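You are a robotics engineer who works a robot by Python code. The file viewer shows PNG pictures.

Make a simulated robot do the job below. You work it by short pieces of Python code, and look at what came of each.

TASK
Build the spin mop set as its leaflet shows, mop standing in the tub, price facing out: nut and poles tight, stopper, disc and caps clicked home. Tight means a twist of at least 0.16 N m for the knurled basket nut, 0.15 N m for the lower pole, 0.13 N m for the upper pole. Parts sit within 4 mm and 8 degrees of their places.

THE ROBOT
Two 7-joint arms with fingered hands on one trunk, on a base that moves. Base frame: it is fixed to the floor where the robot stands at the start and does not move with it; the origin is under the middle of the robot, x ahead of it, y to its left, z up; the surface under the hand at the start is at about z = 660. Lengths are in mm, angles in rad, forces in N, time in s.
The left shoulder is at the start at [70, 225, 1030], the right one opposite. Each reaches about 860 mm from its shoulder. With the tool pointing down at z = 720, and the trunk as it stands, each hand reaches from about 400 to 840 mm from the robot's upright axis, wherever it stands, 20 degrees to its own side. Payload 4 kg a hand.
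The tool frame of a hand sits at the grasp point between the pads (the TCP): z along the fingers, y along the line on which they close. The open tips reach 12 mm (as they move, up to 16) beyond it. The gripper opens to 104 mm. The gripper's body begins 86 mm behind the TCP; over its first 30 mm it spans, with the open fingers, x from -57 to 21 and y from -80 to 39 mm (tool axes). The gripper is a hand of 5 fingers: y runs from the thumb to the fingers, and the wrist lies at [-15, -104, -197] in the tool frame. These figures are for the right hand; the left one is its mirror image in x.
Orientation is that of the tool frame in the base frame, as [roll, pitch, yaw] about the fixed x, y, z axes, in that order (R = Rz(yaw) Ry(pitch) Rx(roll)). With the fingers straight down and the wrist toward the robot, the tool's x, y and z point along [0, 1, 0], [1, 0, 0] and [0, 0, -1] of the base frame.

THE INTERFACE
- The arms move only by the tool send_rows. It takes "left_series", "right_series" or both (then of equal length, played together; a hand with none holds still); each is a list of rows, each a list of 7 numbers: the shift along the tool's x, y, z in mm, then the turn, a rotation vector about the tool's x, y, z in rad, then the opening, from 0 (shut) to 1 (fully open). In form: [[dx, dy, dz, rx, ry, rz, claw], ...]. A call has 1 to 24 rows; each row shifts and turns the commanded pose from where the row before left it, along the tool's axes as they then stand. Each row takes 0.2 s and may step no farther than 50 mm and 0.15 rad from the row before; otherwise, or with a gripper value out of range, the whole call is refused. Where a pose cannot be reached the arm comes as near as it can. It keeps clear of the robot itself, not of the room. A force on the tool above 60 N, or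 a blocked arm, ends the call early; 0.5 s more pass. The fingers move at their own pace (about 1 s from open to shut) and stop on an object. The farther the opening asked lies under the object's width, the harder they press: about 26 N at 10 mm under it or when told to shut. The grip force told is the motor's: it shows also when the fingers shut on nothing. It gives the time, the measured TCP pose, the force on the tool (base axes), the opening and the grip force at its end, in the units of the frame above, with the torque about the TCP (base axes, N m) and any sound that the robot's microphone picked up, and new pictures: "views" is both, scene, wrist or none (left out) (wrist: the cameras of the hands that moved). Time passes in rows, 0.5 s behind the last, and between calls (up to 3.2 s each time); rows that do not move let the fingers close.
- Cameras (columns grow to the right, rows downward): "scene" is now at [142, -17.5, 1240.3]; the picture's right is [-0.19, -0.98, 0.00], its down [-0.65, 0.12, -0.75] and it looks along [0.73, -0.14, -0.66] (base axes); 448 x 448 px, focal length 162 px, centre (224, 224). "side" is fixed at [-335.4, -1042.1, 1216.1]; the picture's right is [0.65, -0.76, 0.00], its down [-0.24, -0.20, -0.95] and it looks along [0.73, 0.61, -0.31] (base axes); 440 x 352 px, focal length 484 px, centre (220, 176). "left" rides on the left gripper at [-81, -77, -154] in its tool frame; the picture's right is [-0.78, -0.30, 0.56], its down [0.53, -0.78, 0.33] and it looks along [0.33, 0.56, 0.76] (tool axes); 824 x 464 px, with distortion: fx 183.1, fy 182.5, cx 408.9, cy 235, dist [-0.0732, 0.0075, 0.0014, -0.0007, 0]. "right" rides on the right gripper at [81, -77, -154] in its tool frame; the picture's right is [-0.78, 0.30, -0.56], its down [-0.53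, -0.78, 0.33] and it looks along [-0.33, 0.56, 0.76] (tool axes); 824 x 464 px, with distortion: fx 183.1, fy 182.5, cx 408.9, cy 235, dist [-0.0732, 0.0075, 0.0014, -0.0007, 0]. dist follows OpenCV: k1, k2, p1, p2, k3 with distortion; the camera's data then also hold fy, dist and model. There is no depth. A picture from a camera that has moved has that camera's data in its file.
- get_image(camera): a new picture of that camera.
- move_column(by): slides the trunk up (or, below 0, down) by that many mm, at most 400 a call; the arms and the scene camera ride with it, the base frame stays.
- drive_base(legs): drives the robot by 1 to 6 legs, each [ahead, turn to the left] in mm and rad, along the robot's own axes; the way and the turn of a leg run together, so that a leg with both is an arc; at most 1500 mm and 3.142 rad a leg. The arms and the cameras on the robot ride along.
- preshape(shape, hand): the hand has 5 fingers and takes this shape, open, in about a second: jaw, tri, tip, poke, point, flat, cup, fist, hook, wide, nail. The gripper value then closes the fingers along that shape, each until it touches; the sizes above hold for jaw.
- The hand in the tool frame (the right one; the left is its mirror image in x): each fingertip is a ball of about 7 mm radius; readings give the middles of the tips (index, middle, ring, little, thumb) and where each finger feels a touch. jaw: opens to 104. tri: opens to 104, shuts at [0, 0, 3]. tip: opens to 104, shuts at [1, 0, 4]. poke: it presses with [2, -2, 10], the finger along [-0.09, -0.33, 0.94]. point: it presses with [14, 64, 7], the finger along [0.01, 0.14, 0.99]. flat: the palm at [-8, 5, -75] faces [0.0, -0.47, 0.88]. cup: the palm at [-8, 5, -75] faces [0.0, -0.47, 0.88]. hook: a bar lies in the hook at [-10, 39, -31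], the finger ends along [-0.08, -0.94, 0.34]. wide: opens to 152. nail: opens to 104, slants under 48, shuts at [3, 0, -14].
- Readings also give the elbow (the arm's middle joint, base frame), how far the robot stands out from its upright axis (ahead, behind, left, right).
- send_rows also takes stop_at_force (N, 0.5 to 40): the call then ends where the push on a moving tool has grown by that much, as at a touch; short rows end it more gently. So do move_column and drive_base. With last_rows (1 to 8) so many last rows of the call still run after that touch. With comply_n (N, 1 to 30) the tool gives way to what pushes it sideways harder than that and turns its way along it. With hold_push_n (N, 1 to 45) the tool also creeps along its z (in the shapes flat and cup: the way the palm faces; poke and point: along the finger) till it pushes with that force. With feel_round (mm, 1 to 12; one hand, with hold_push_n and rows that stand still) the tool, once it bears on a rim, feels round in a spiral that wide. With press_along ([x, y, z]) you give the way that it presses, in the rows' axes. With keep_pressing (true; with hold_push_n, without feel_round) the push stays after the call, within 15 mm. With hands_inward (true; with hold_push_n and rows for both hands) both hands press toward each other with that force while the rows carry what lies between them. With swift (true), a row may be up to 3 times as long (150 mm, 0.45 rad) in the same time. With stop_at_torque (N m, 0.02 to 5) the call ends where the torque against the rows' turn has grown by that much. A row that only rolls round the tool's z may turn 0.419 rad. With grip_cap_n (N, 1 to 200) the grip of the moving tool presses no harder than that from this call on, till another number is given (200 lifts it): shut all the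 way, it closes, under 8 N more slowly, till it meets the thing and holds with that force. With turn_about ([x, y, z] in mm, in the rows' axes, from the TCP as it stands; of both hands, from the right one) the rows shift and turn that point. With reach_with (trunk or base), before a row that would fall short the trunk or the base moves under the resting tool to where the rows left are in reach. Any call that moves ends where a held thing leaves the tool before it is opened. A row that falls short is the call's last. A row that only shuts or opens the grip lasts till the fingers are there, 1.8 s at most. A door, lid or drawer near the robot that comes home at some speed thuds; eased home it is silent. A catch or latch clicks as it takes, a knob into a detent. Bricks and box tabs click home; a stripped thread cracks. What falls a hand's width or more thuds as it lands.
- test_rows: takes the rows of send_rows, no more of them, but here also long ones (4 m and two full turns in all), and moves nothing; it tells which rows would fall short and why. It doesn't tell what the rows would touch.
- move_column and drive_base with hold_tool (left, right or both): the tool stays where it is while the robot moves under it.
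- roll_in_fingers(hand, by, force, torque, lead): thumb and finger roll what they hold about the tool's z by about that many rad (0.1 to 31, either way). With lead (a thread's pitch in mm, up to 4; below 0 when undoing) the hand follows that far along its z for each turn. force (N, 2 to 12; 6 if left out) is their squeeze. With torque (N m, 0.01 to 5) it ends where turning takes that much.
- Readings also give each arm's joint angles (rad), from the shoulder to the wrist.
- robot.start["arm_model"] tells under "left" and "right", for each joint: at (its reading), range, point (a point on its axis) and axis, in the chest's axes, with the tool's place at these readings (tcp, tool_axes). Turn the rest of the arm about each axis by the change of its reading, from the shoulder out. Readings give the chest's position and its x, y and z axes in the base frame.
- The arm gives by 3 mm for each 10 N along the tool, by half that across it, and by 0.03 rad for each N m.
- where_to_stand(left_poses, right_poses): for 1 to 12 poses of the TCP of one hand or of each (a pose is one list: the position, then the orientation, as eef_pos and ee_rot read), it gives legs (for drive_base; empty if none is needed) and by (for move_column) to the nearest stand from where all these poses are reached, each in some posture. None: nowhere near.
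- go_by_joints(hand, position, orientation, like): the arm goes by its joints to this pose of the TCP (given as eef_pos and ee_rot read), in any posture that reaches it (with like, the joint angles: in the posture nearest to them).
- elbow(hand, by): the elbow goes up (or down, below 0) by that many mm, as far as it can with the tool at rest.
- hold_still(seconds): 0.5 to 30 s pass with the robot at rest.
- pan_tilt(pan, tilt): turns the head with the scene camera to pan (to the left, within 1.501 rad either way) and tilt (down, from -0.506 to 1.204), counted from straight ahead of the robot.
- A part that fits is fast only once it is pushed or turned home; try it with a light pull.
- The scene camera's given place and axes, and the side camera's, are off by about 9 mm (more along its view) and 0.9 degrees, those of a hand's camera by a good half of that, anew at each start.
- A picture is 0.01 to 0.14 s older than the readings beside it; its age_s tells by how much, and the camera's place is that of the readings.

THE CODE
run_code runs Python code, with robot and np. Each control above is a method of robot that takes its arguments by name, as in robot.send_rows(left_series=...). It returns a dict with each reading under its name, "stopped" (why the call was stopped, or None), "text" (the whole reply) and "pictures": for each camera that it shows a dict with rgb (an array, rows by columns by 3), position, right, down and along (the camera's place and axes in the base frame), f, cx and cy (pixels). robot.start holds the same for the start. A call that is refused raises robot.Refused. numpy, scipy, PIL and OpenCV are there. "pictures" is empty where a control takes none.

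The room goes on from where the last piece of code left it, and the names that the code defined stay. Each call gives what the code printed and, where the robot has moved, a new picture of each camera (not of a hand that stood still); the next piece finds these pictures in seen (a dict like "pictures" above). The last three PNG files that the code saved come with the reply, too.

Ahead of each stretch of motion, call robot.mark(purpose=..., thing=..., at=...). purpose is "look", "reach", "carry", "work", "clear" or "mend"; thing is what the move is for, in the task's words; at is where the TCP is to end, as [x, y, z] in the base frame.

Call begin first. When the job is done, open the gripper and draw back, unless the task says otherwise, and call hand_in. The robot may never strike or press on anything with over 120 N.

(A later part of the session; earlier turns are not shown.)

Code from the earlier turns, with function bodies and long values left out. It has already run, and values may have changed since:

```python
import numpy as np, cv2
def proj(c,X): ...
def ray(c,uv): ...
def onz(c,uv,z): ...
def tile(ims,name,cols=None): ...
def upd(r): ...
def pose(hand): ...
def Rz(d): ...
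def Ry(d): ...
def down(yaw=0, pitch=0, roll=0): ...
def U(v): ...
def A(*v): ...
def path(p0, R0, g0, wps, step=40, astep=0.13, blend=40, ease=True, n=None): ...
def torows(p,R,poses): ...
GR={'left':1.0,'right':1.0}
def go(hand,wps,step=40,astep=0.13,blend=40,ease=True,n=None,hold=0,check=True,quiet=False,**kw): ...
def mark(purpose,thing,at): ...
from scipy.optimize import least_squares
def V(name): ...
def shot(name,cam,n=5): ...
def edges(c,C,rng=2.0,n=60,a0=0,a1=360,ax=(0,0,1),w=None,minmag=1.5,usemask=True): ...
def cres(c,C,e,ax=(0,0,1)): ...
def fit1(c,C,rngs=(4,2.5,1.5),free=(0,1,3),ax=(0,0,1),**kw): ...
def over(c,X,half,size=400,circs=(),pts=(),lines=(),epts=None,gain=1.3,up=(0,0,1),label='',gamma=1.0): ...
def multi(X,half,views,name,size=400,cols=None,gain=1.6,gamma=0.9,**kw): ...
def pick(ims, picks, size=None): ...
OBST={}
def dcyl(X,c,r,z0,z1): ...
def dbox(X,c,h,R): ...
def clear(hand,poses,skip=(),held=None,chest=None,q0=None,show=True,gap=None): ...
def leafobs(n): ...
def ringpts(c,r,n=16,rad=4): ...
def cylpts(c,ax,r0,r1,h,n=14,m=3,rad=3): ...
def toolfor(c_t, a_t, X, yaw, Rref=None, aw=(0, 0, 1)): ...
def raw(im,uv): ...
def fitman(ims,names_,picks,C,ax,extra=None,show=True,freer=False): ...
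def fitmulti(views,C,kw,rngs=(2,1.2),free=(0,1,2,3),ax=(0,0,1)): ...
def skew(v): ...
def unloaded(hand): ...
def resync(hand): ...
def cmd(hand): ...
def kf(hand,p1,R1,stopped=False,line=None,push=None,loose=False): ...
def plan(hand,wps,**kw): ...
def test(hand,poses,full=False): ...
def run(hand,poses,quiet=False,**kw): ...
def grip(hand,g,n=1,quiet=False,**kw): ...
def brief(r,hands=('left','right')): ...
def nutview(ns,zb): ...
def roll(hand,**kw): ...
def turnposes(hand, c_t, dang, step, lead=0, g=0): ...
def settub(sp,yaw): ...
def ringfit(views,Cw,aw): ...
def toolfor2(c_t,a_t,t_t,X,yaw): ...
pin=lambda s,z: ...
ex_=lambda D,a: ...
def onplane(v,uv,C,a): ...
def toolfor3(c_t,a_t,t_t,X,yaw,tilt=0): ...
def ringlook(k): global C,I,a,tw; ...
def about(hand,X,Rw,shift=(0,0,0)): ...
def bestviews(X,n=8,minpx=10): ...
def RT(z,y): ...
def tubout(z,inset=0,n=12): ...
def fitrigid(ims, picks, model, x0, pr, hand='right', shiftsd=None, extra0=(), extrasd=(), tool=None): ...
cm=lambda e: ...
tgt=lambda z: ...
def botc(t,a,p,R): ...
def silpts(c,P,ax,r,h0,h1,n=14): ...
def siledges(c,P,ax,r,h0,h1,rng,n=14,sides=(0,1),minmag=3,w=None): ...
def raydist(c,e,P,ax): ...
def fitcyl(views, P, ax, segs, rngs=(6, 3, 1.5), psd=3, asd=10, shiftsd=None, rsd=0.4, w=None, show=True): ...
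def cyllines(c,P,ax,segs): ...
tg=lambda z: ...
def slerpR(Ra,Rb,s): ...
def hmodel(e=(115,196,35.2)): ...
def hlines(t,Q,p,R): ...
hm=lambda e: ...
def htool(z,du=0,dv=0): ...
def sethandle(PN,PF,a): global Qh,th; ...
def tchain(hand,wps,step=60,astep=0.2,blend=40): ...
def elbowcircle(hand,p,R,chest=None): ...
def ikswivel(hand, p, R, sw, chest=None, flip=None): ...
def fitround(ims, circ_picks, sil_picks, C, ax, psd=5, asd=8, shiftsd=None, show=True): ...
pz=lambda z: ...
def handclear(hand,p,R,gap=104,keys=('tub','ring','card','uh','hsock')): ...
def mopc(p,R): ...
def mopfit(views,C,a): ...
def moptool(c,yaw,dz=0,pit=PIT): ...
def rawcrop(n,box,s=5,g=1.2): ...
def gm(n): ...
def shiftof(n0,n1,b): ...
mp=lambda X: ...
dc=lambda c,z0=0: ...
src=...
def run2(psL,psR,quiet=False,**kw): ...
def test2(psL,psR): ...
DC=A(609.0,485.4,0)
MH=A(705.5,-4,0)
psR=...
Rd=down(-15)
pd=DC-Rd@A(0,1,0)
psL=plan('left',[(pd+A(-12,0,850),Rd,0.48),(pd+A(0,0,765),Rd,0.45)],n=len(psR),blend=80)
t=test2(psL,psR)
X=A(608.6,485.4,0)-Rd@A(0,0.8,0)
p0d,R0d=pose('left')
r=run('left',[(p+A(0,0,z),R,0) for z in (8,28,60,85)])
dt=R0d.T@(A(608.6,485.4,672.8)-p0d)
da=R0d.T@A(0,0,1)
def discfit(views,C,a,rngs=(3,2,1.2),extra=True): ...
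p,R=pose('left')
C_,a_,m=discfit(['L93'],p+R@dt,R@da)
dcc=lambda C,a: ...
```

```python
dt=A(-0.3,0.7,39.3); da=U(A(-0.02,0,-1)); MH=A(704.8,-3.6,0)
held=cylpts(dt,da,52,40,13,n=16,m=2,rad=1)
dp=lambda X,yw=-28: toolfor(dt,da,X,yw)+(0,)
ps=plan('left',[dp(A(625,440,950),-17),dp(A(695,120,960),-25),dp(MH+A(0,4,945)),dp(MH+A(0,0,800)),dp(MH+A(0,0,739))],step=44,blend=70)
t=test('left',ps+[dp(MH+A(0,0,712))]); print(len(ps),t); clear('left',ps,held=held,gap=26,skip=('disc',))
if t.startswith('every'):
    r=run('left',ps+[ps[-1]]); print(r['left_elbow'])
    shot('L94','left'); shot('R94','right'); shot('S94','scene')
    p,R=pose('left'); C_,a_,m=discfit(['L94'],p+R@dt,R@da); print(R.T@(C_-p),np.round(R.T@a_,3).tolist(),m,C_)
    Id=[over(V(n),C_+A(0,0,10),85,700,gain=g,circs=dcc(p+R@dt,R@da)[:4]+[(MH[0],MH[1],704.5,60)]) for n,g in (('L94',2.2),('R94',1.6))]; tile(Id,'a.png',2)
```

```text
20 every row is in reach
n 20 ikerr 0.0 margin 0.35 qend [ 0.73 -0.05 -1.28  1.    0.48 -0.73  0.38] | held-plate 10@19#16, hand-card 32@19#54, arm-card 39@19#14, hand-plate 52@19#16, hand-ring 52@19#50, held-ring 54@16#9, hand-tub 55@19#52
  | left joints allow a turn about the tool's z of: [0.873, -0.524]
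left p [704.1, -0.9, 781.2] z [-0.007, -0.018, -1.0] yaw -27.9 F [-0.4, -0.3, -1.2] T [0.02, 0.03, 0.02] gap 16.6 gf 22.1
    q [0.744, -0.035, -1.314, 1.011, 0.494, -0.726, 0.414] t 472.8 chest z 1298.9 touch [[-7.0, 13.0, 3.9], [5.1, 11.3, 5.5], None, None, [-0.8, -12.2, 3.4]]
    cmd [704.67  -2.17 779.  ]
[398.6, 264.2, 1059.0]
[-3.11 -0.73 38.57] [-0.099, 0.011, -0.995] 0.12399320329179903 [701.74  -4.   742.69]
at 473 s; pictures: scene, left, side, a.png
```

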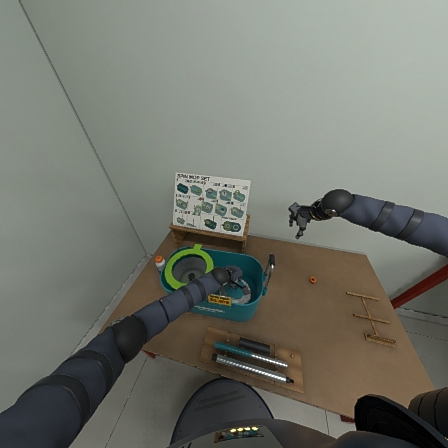

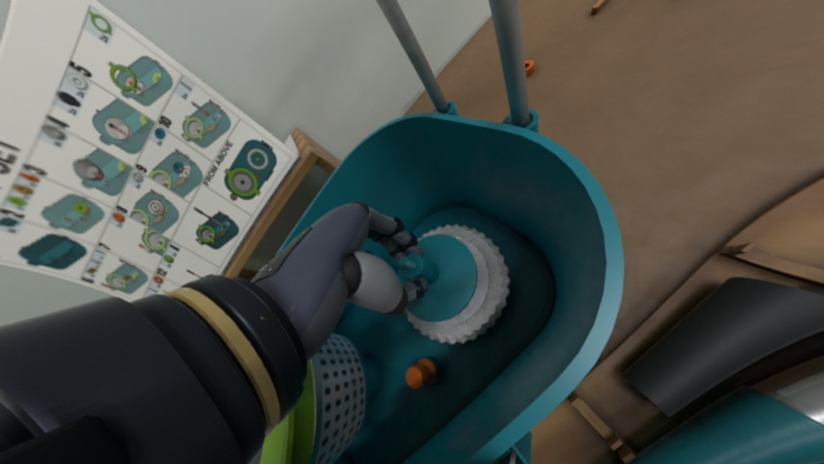

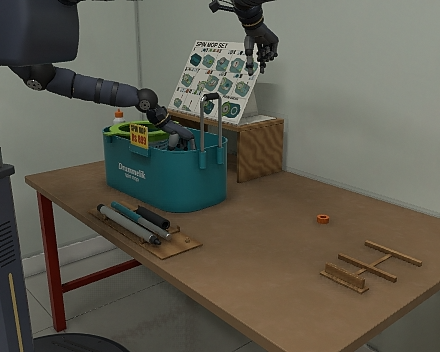

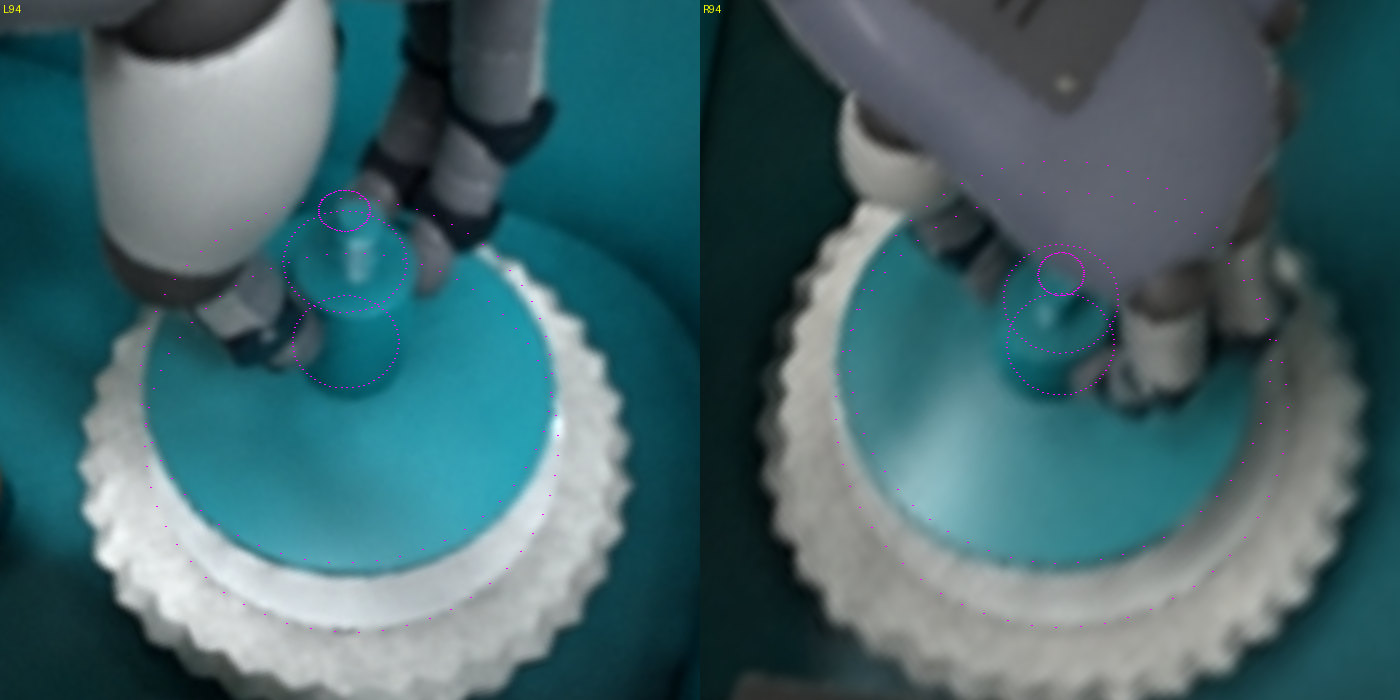

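```python
offs={}
for n,kw in (('L94',dict(a0=0,a1=360)),('R94',dict()),('R92',dict())):
    c,e,rms=fit1(V(n),A(MH[0],MH[1],704.5,60),rngs=(2,1.2),free=(0,1),w=(-1,-1,-1),n=90); print(n,c,rms,len(e)); offs[n]=c[:3]
def shifted(n,d):
    c=V(n); c['position']=c['position']+np.array(d,float); return c
cs={'L94':shifted('L94',offs['R92']-offs['L94']),'R94':V('R94')}
def discfit2(cs,C,a,studpk=None):
    ax=U(a); e1=U(np.cross(ax,[0.3,1,0.1])); e2=np.cross(ax,e1); x=np.r_[C,0,0]; x0=x.copy(); un=lambda x:(x[:3],U(ax+e1*x[3]/100+e2*x[4]/100))
    for rg in (3,2,1.2):
        C_,a_=un(x); E={n:edges(cs[n],np.r_[C_,52.2],rg,ax=a_,n=90,w=(1,0,0),minmag=4) for n in cs}
        def f(x):
            C_,a_=un(x); r=[cres(cs[n],np.r_[C_,52.2],e,a_) for n,e in E.items() if len(e)]+[(x-x0)*0.02]
            for n,h,uv in (studpk or []): r.append(2*(proj(cs[n],C_+a_*h)[0]-uv))
            return np.concatenate(r)
        x=least_squares(f,x,loss='cauchy',f_scale=0.4).x
    C_,a_=un(x); return C_,a_,float(np.median(np.abs(f(x)))),{n:len(e) for n,e in E.items()}
rawuv=lambda im,n,uv: proj(V(n),im.v['position']+300*ray(im.v,uv))[0]
sp=[('L94',44.3,rawuv(Id[0],'L94',(357,263))),('L94',61,rawuv(Id[0],'L94',(358,213))),('L94',10,rawuv(Id[0],'L94',(349,349))),('R94',44.3,rawuv(Id[1],'R94',(352,310)))]
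C_,a_,m,ne=discfit2(cs,C_,a_,sp); print(C_,np.round(a_,3).tolist(),m,ne,'boss bottom',C_-a_*12.8)
tile([over(cs[n],C_+A(0,0,10),75,700,gain=g,circs=dcc(C_,a_)[:4]+[tuple(offs['R92'])+(60,)]) for n,g in (('L94',2.2),('R94',1.6))],'a.png',2)
```

```text
L94 [706.33  -4.52 704.5   60.  ] 0.2099399579025327 43
R94 [704.49  -2.63 704.5   60.  ] 0.2043491248425196 49
R92 [704.33  -1.73 704.5   60.  ] 0.12538681732327317 90
[700.74  -1.56 737.23] [0.001, -0.003, 1.0] 0.23929902499817723 {'L94': 51, 'R94': 55} boss bottom [700.74  -1.52 724.43]
at 473 s; pictures: a.png
```

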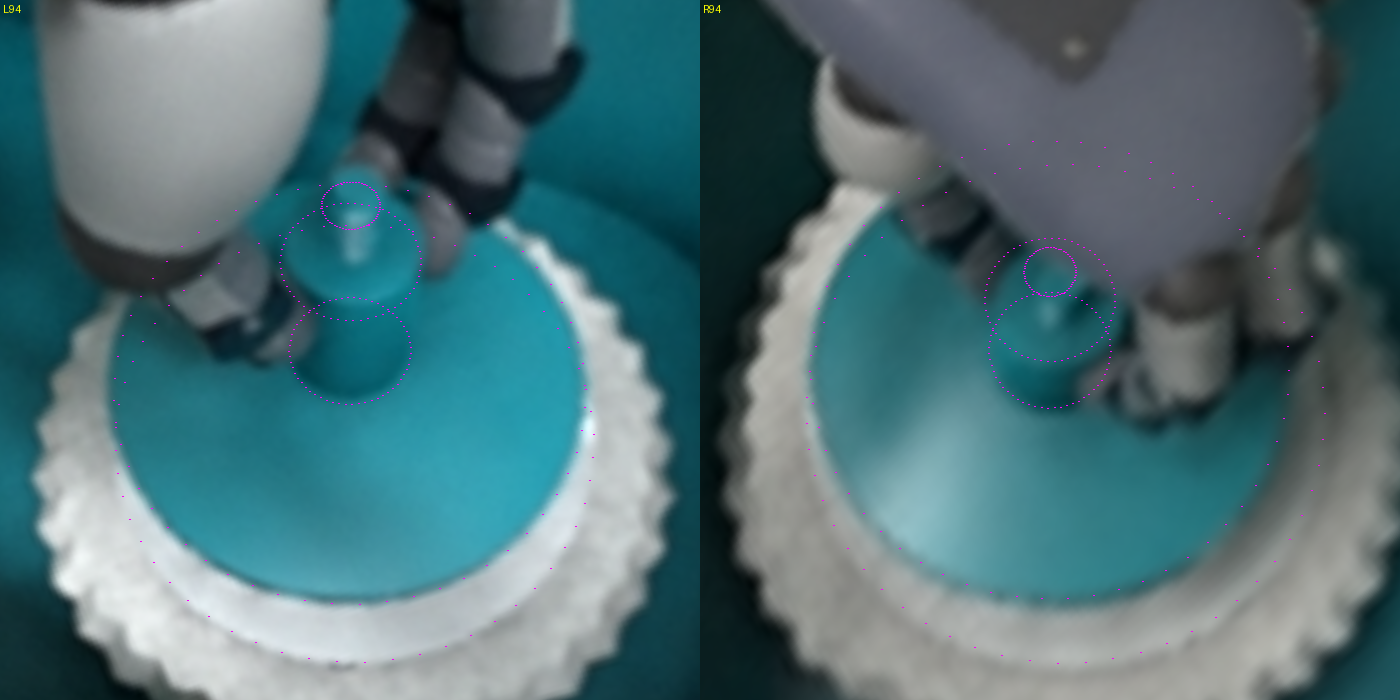

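```python
for z in (739,741.5):
    for n in ('L94','R94'):
        c,e,rms=fit1(V(n),A(701.5,-3,z,52.2),rngs=(3,2,1.2),free=(0,1,3),w=(1,0,0),minmag=4,n=90); print(z,n,c,round(rms,2),len(e),'offset',c[:2]-offs[n][:2])
for n in ('L94','R94','R92'):
    c,e,rms=fit1(V(n),A(MH[0],MH[1],704.5,60),rngs=(2,1.2),free=(0,1,3),w=(-1,-1,-1),n=90); print(n,c,rms,len(e))
print(V('L94')['position'],V('R94')['position'])
for n,im,uv,h in (('L94',Id[0],(357,263),44.3),('L94',Id[0],(358,213),61),('R94',Id[1],(352,310),44.3)): print(n,h,onz(im.v,uv,741.5+h))
```

```text
739 L94 [701.98  -4.23 739.    51.93] 0.16 49 offset [-4.35  0.29]
739 R94 [701.43  -3.33 739.    53.05] 0.26 54 offset [-3.05 -0.7 ]
741.5 L94 [700.73  -4.58 741.5   51.28] 0.17 49 offset [-5.59 -0.06]
741.5 R94 [701.43  -4.13 741.5   52.76] 0.26 54 offset [-3.05 -1.5 ]
L94 [706.43  -4.45 704.5   60.12] 0.19207806242667422 43
R94 [704.69  -2.03 704.5   60.56] 0.17251865881664027 49
R92 [704.32  -1.75 704.5   59.97] 0.1242717382615378 90
[601.09 -33.32 939.25] [ 705.4  -150.67 1225.86]
L94 44.3 [704.47  -4.86 785.8 ]
L94 61 [704.65  -4.88 802.5 ]
R94 44.3 [702.33  -4.85 785.8 ]
at 473 s; pictures: none, as the robot has not moved
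```

```python
p,R=cmd('left'); B0=A(701,-3,725.7); p1,R1=about('left',B0,Ry(-1.8),A(3.7,0.1,0))
ps=[((p+p1)/2-A(0,0,2),slerpR(R,R1,0.5),0)]+[(p1-A(0,0,z),R1,0) for z in (5,8,10.5,12.5,14.5,16.5,18.5,20.5,22.5,24.5)]
r=run('left',ps,stop_at_force=4,grip_cap_n=200); print('down',p1[2]-cmd('left')[0][2],r['left_fingertips'])
shot('L95','left'); shot('R95','right')
tile([over(V(n),MH+A(0,0,730),75,700,gain=g,circs=[tuple(offs[n[0]+'94'])+(60,),(offs[n[0]+'94'][0],offs[n[0]+'94'][1],717.3,52.2)]) for n,g in (('L95',2.2),('R95',1.6))],'a.png',2)
```

```text
| left joints allow a turn about the tool's z of: [0.175, -0.698]
  | heard: snap
  | stopped in row 11 (left hand): the force on the tool changed by as much as was asked; the commanded pose now lies on the row's line, as far along as the tool got
left p [706.6, -1.9, 760.5] z [0.024, -0.015, -1.0] yaw -28.1 F [0.1, -0.2, -0.8] T [0.02, -0.03, 0.0] gap 16.8 gf 25.8
    q [0.82, -0.047, -1.522, 0.932, 0.52, -0.595, 0.579] t 475.4 chest z 1299.1 touch [[-7.7, 13.9, 4.1], [7.2, 10.3, 4.8], None, None, [0.0, -10.8, 1.3]]
    cmd [706.6  -1.9 760.5]
down 18.590542764162024 [[-9.0, 16.9, 3.8], [10.0, 13.1, 3.2], [25.7, -5.9, -65.4], [36.0, -6.1, -70.7], [0.1, -15.6, 2.0]]
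at 475 s; pictures: scene, left, side, a.png
```

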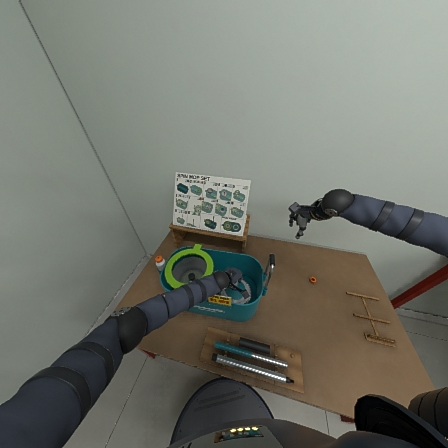

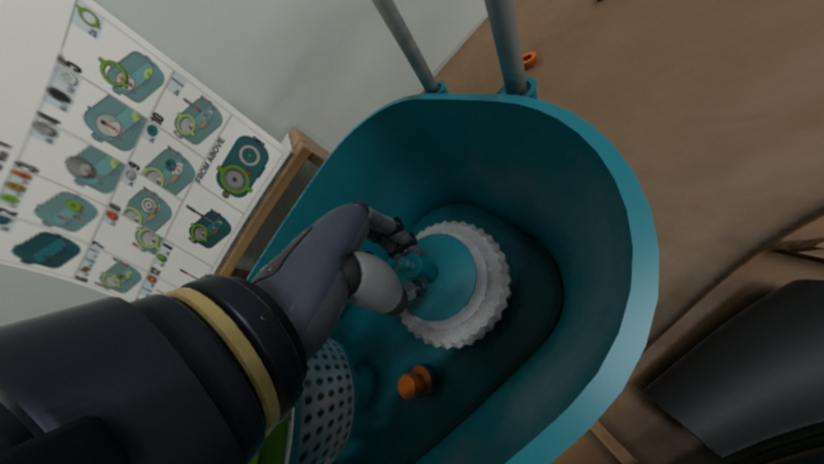

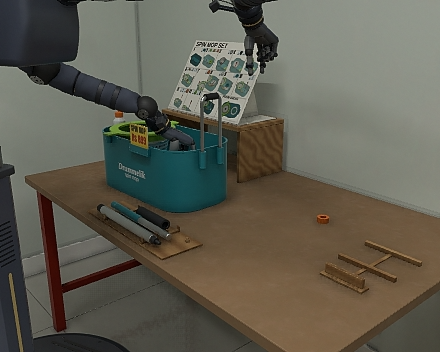

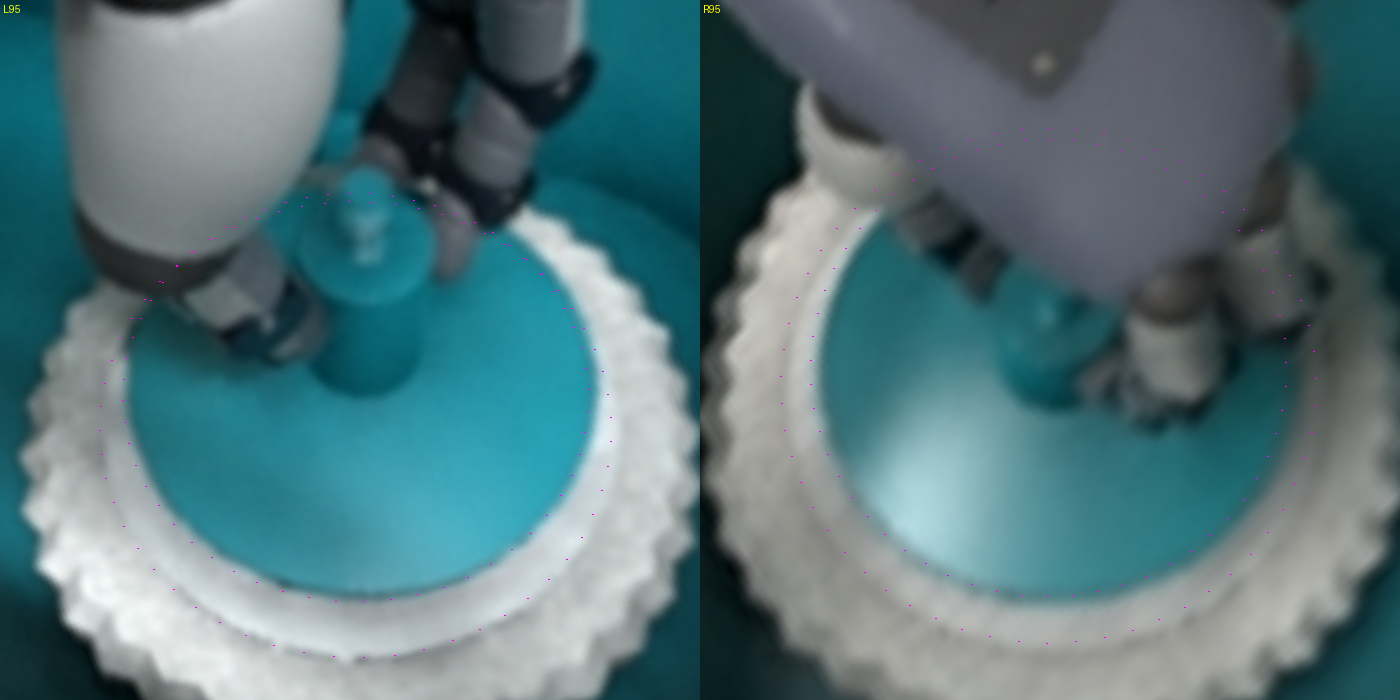

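```python
X=A(731,92.6,0)+Rz(-9.3)@A(0,-110,670)
I=multi(X,60,['L0','L1','L5','S0','S5','L6'],'a.png',size=500,cols=3,gain=2.2)
```

```text
at 475 s; pictures: a.png
```

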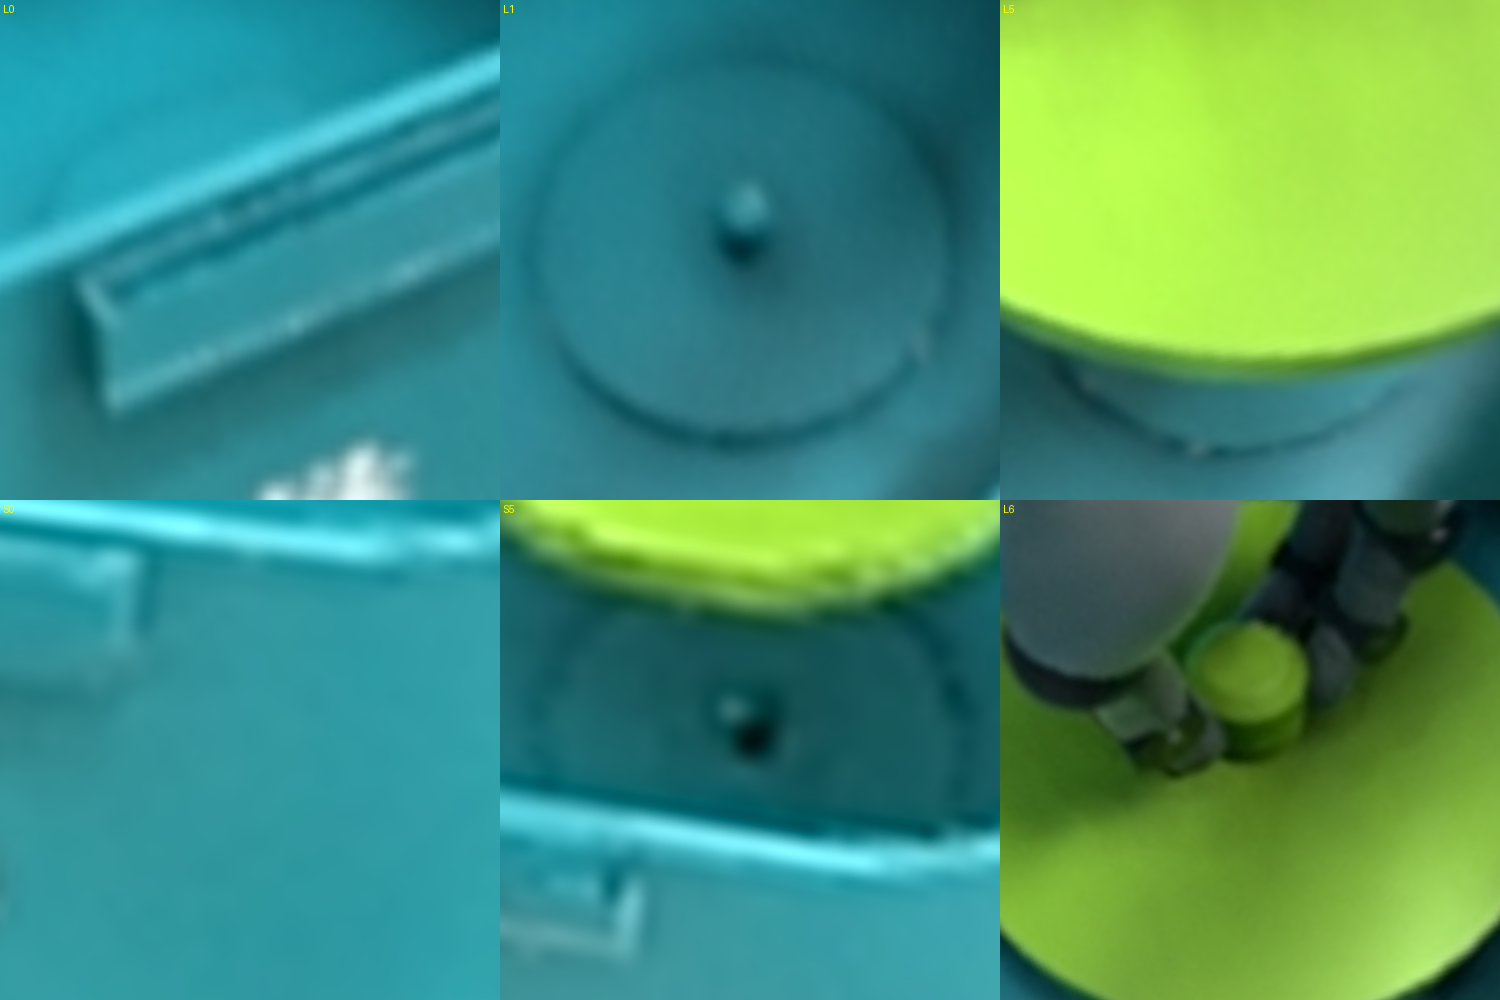

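```python
p,R=cmd('left'); mark('work','teal disc',p+A(0,0,7))
r=run('left',[(p+A(0,0,z),R,0) for z in (3,7,7,7)])
shot('L96','left'); shot('R96','right')
print([shiftof('L95','L96',b) for b in ((492,250,516,310),(430,330,480,352),(395,360,440,400))])
tile([rawcrop(n,(385,205,530,410),4,2.0) for n in ('L95','L96')],'a.png',2)
print(bestviews(A(410,-75,685),14))
Ip=multi(A(440,-75,685),175,['R59','R57','R88','S92'],'b.png',size=900,cols=2,gain=1.4)
```

```text
| left joints allow a turn about the tool's z of: [0.175, -0.698]
left p [707.2, -0.0, 766.3] z [0.023, -0.014, -1.0] yaw -28.1 F [0.9, 0.8, -1.4] T [0.0, 0.03, 0.04] gap 16.8 gf 26.4
    q [0.826, -0.031, -1.517, 0.967, 0.517, -0.618, 0.586] t 476.3 chest z 1299.2 mean force [0.26, -0.17, -1.25] touch [[-6.6, 14.2, 4.0], [7.0, 10.5, 5.0], None, None, [0.7, -11.0, 1.8]]
    cmd [706.98  -0.7  766.74]
[([0.08, 0.67], 0.98), ([-0.28, 0.63], 0.99), None]
[('R42', np.float64(4.37)), ('L1', np.float64(1.28)), ('R27', np.float64(1.17)), ('L6', np.float64(0.99)), ('R26', np.float64(0.98)), ('L0', np.float64(0.94)), ('R59', np.float64(0.79)), ('R60', np.float64(0.78)), ('L4', np.float64(0.64)), ('R58', np.float64(0.62)), ('R57', np.float64(0.6)), ('L5', np.float64(0.58)), ('L75', np.float64(0.56)), ('L76', np.float64(0.56))]
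at 476 s; pictures: scene, left, side, a.png, b.png
```

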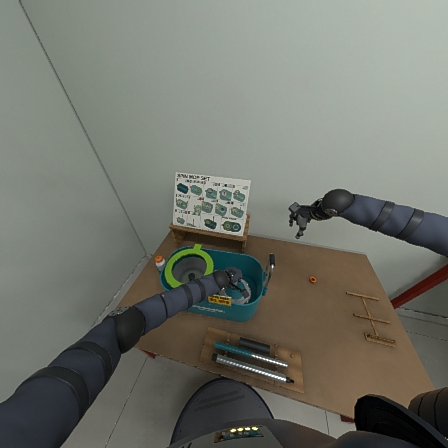

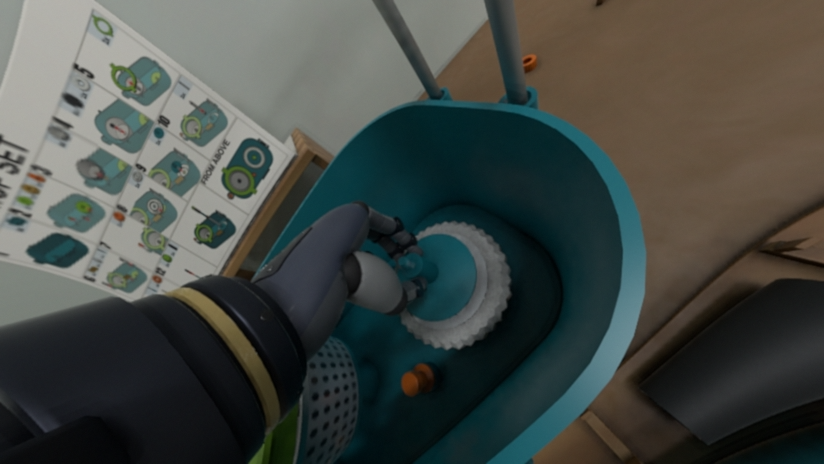

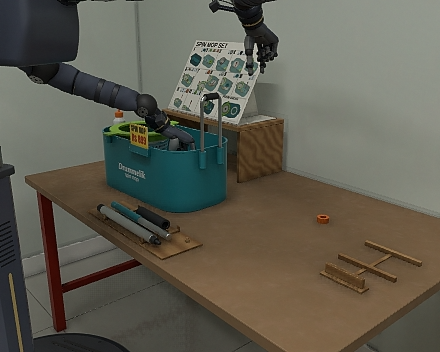

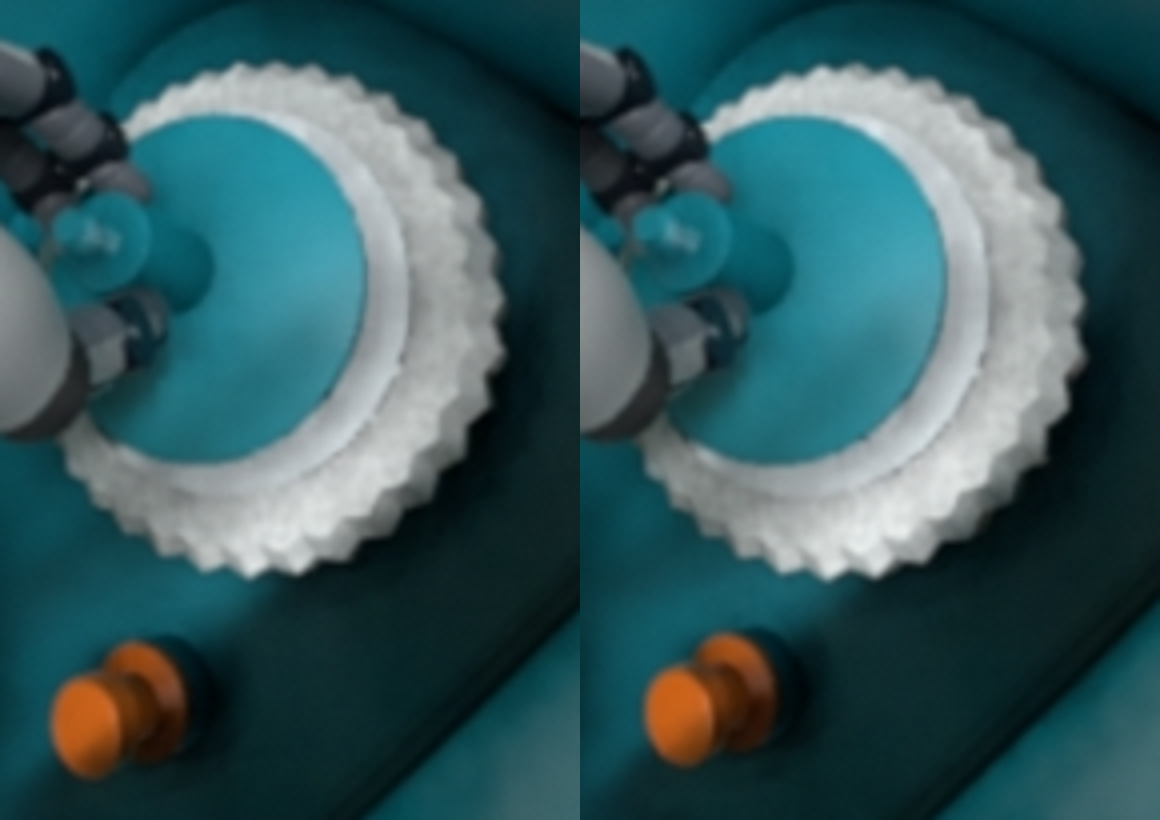

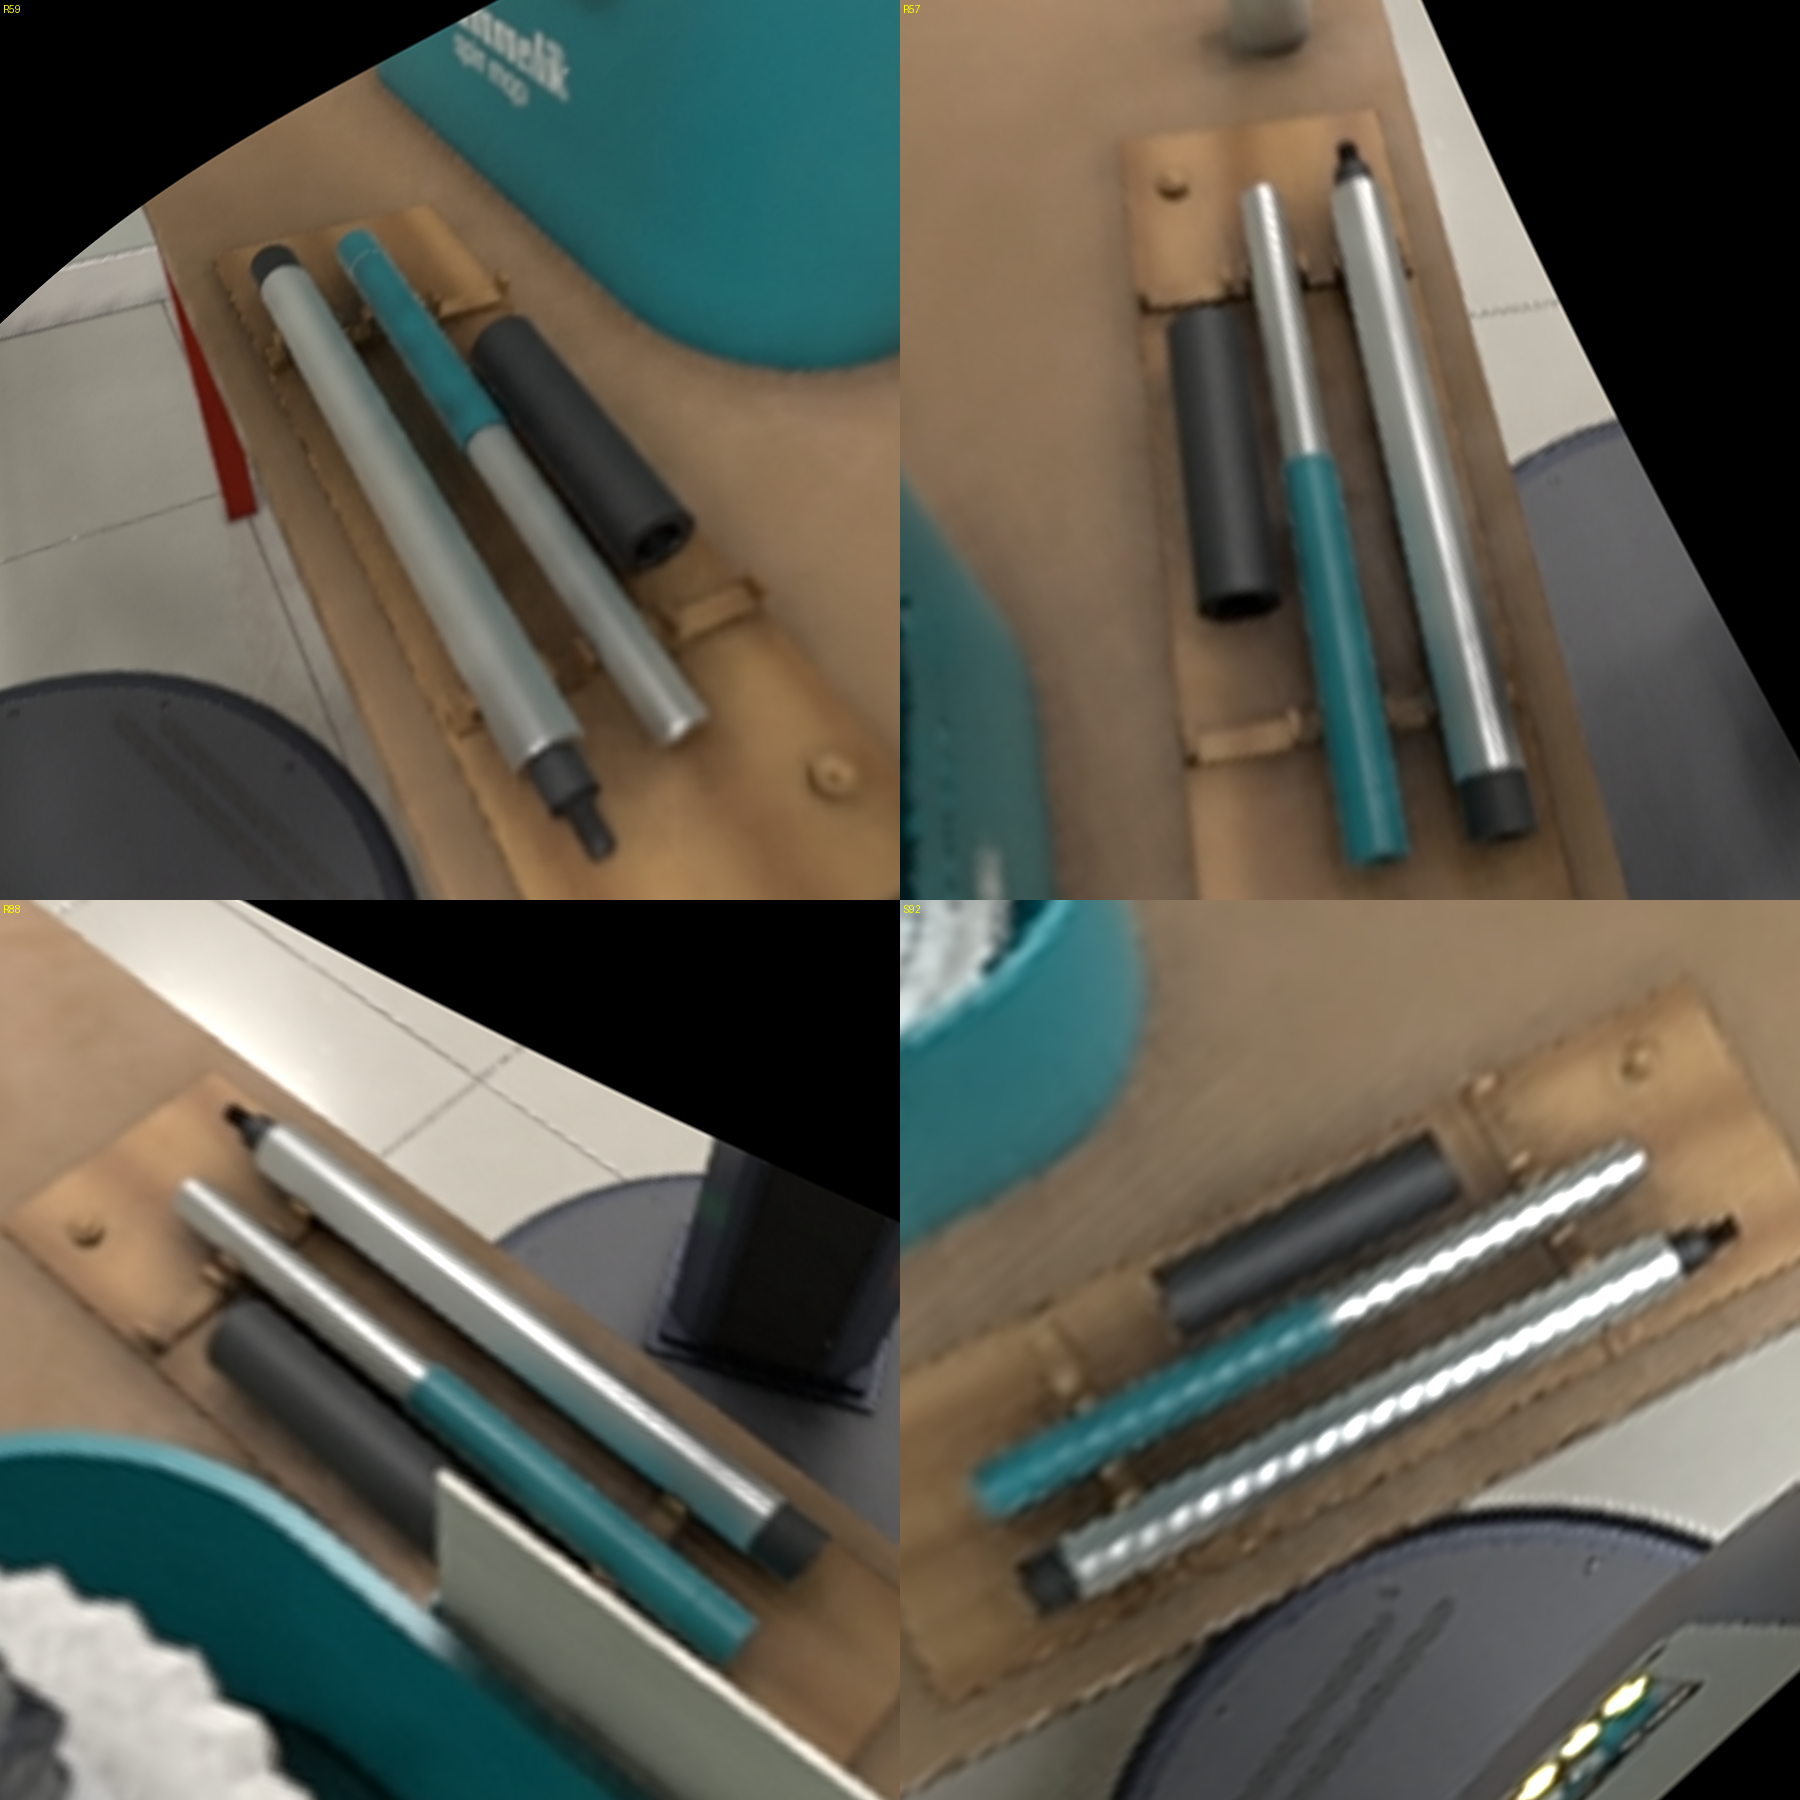

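```python
lT=pick(Ip,{0:(601,850),1:(447,148),2:(234,212),3:(835,328)}); lS=pick(Ip,{0:(552,755),1:(453,185),2:(270,245),3:(778,353)}); lB=pick(Ip,{0:(272,260),1:(603,826),2:(808,658),3:(135,687)})
uT=pick(Ip,{0:(684,725),1:(357,192),2:(185,293),3:(735,255)}); uM=pick(Ip,{0:(483,440),1:(410,462),2:(424,482),3:(425,422)}); uB=pick(Ip,{0:(353,243),1:(478,855),2:(743,743),3:(87,592)})
gT=pick(Ip,{0:(659,540),1:(304,322),2:(230,425),3:(545,262)}); gB=pick(Ip,{0:(497,340),1:(339,604),3:(270,398)})
for n in ('lT','lS','lB','uT','uM','uB','gT','gB'): print(n,globals()[n])
pu=U(lT[0]-lB[0]); print(pu,np.linalg.norm(lT[0]-lB[0]),np.linalg.norm(lS[0]-lB[0]),np.linalg.norm(uT[0]-uB[0]),np.linalg.norm(uM[0]-uB[0]),np.linalg.norm(gT[0]-gB[0]))
vs=['R59','R57','R88','S92','R58','R60']
LP,la=fitcyl(vs,lB[0]+pu*150,pu,[(13,-120,115)],rngs=(3,2,1.2),rsd=1.0)
UP,ua=fitcyl(vs,uM[0],pu,[(10,10,110)],rngs=(3,2,1.2),rsd=1.0)
UP2,ua2=fitcyl(vs,uM[0],pu,[(11.5,-140,-10)],rngs=(3,2,1.2),rsd=1.0)
GP,ga=fitcyl(['R59','R57','S92','R58','R60'],(gT[0]+gB[0])/2,pu,[(16,-50,50)],rngs=(3,2,1.2),rsd=1.0)
I=[over(V(n),lS[0]+pu*10,40,500,gain=1.6) for n in ('R43','R26','R83')]+[over(V(n),lB[0],45,500,gain=2.0) for n in ('R53','L4','L3')]; tile(I,'a.png',3)
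```

```text
lT (array([ 388.8 , -226.08,  682.01]), [3.17637823238992, 1.2535645348111242, 2.181186231662401, 2.6608246995265943])
lS (array([ 394.67, -199.56,  685.58]), [6.605293542336614, 4.022149653697345, 6.4442939597080775, 5.509780292888537])
lB (array([439.4 ,  77.13, 686.28]), [2.4078776762776983, 2.541852989665396, 6.083976809382406, 4.028023424693041])
uT (array([ 435.55, -212.62,  683.14]), [5.268512267985536, 2.4579882196570937, 3.642203395218938, 2.2428790849497364])
uM (array([455.69, -75.47, 682.03]), [0.05183926793527197, 1.9947478120709932, 1.6930151323000702, 3.3497062531381547])
uB (array([480.42,  71.63, 684.51]), [1.275523565356311, 1.414880849224252, 6.134613597126077, 5.722519633704766])
gT (array([ 477.87, -152.72,  683.43]), [1.2397595119878888, 2.238022340140972, 2.9221991844308755, 3.9971860076046615])
gB (array([498.1 , -29.32, 682.96]), [4.51006854014306, 3.378127992289803, 6.188292522502633])
[-0.16 -0.99 -0.01] 307.42610884685416 280.28009229190855 287.7721282070332 149.18724290898393 125.04954024501914
cyl [415.26 -70.9  683.82] [-0.161, -0.987, -0.0] sd [0.87 0.64 0.17 0.1 ] shifts [[-0.0, 0.0, -0.0, -0.9], [-0.3, 0.0, 0.0, -0.8], [0.2, -0.0, -0.1, -0.4], [-1.2, 0.2, -0.2, -0.7], [-0.1, 0.0, 0.0, -0.9], [0.3, -0.1, 0.1, -0.9]] {('R59', 0): (28, 0.1), ('R57', 0): (27, 0.1), ('R88', 0): (17, 0.1), ('S92', 0): (16, 0.11), ('R58', 0): (26, 0.1), ('R60', 0): (28, 0.09)}
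cyl [456.95 -75.67 681.57] [-0.162, -0.987, 0.002] sd [1.15 0.61 0.47 0.22] shifts [[-0.1, 0.0, -0.1, -1.0], [-0.1, 0.0, -0.0, -1.1], [0.2, -0.0, -0.1, 0.3], [-1.2, 0.2, -0.3, -0.2], [-0.1, 0.0, 0.0, -1.0], [0.3, -0.1, 0.1, -1.0]] {('R59', 0): (28, 0.09), ('R57', 0): (18, 0.13), ('R88', 0): (13, 0.07), ('S92', 0): (4, 0.1), ('R58', 0): (18, 0.19), ('R60', 0): (28, 0.1)}
cyl [457.36 -75.73 680.84] [-0.159, -0.987, -0.011] sd [0.94 0.58 0.32 0.17] shifts [[0.0, -0.0, 0.0, -0.6], [-0.4, 0.1, 0.0, -0.9], [0.4, -0.1, -0.2, -0.4], [-1.1, 0.2, -0.3, -1.1], [-0.2, 0.0, 0.0, -0.7], [0.3, -0.0, 0.1, -0.6]] {('R59', 0): (28, 0.1), ('R57', 0): (27, 0.09), ('R88', 0): (22, 0.1), ('S92', 0): (23, 0.11), ('R58', 0): (26, 0.1), ('R60', 0): (28, 0.1)}
cyl [488.23 -91.01 679.72] [-0.163, -0.987, 0.002] sd [1.34 0.61 0.71 0.26] shifts [[0.1, -0.0, 0.0, 0.2], [0.2, -0.0, -0.0, -0.5], [-0.5, 0.1, -0.2, -0.3], [0.2, -0.0, -0.0, -0.5], [-0.4, 0.1, -0.2, 1.1]] {('R59', 0): (14, 0.03), ('R57', 0): (20, 0.02), ('S92', 0): (19, 0.09), ('R58', 0): (22, 0.08), ('R60', 0): (18, 0.05)}
at 476 s; pictures: a.png
```

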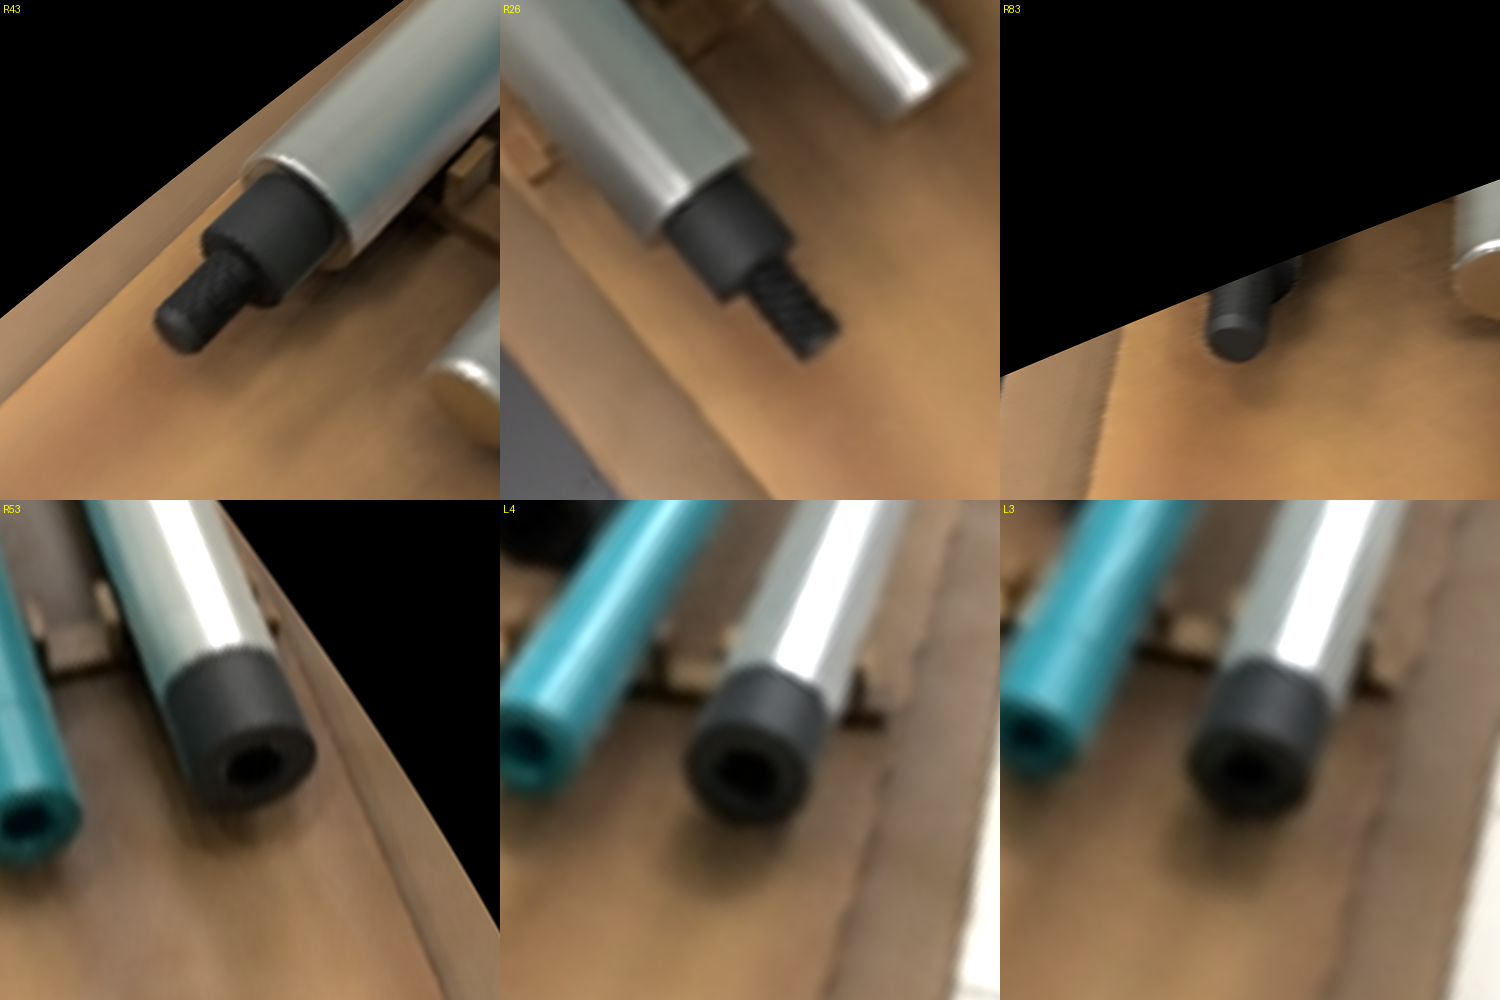

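```python
pu=U(A(-0.161,-0.987,0)); LB=LP-pu*((LP-lB[0])@pu); SG=178
PG=LB+pu*SG; Rl=down(-9.3); print(LB,PG)
OBST.pop('disc',None)
OBST['plate']=lambda X: np.minimum(dcyl(X,MH,82,660,722),dcyl(X,MH,13,660,779))
OBST['poles']=lambda X: dbox(X,A(470,-75,676),A(30,150,19),Rz(-9.3))
p,R=cmd('left'); gp=PG-Rl@A(0,0.3,3.5)
ps0=[(p-A(0,0,4),R,0),(p-A(0,0,6.8),R,0.15),(p-A(0,0,6.8),R,0.3),(p-A(0,0,3),R,0.38),(p+A(0,0,15),R,0.38)]
ps1=path(ps0[-1][0],R,0.38,[(A(700,-2,960),down(-26),0.38),(A(520,-50,950),down(-18),0.36),(gp+A(15,4,110),Rl,0.34),(gp+A(0,0,45),Rl,0.33)],step=44,blend=60)
print(len(ps1),test('left',ps0+ps1+[(gp,Rl,0.33)])); q=clear('left',ps0+ps1+[(gp,Rl,0.33)],skip=('plate',))
def Rside(hd): 
    z=A(np.cos(np.radians(hd)),np.sin(np.radians(hd)),0); x=A(0,0,-1); return np.array([x,np.cross(z,x),z]).T
held=np.array([[SG-s,0.3,3.5,12] for s in np.linspace(12,300,13)])
for hd_ in (-100,-85,-70):
    Rv=Rside(hd_); pv=MH+A(0,0,795+SG)-Rv@A(0,0.3,3.5)
    ps2=path(gp,Rl,0,[(gp+A(0,0,70),Rl,0),(A(470,-20,960),slerpR(Rl,Rv,0.4),0),(A(560,20,1130),slerpR(Rl,Rv,0.85),0),(pv+A(0,0,150),Rv,0),(pv,Rv,0),(pv-A(0,0,32),Rv,0)],step=44,blend=60)
    print(hd_,len(ps2),test('left',(ps0+ps1)[4::4]+[(gp,Rl,0)]+ps2[1::2]+[ps2[-1]])); clear('left',ps2,q0=q,held=held,gap=24,skip=('plate','table'))
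```

```text
[439.4   77.13 683.82] [410.75 -98.55 683.82]
15 every row is in reach
n 21 ikerr 0.1 margin 0.32 qend [ 0.42 -0.09 -1.95  1.31 -0.24 -1.23  1.65] | hand-poles -7@20#0, hand-table 16@20#0, hand-card 18@1#54, arm-card 19@1#14, hand-ring 41@1#51, hand-tub 43@1#52
-100 20 every row is in reach
n 20 ikerr 0.1 margin 0.25 qend [ 1.11  0.11 -2.16  0.87  0.96  0.87  2.  ] | hand-poles 4@0#16, held-poles 15@0#4, hand-ring 29@19#51, held-card 31@10#0, arm-ring 35@19#14, hand-tub 43@19#56, arm-tub 43@19#14, hand-card 57@19#53
-85 20 every row is in reach
n 20 ikerr 0.0 margin 0.19 qend [ 0.68  0.27 -1.34  1.15  0.34  0.4   1.98] | hand-poles 5@0#16, held-poles 15@0#4, hand-card 17@19#53, hand-ring 30@19#50, held-card 34@11#0, hand-tub 41@19#54, arm-tub 43@19#14, arm-ring 45@19#14, arm-card 47@19#14
-70 20 every row is in reach
n 20 ikerr 0.1 margin 0.14 qend [ 0.27  0.1  -0.78  1.32 -0.48  0.17  2.3 ] | hand-card -15@19#53, hand-poles 5@0#16, held-poles 15@0#4, arm-card 31@19#14, hand-ring 34@19#48, held-card 38@11#0, hand-tub 38@19#51
at 476 s; pictures: scene, side
```

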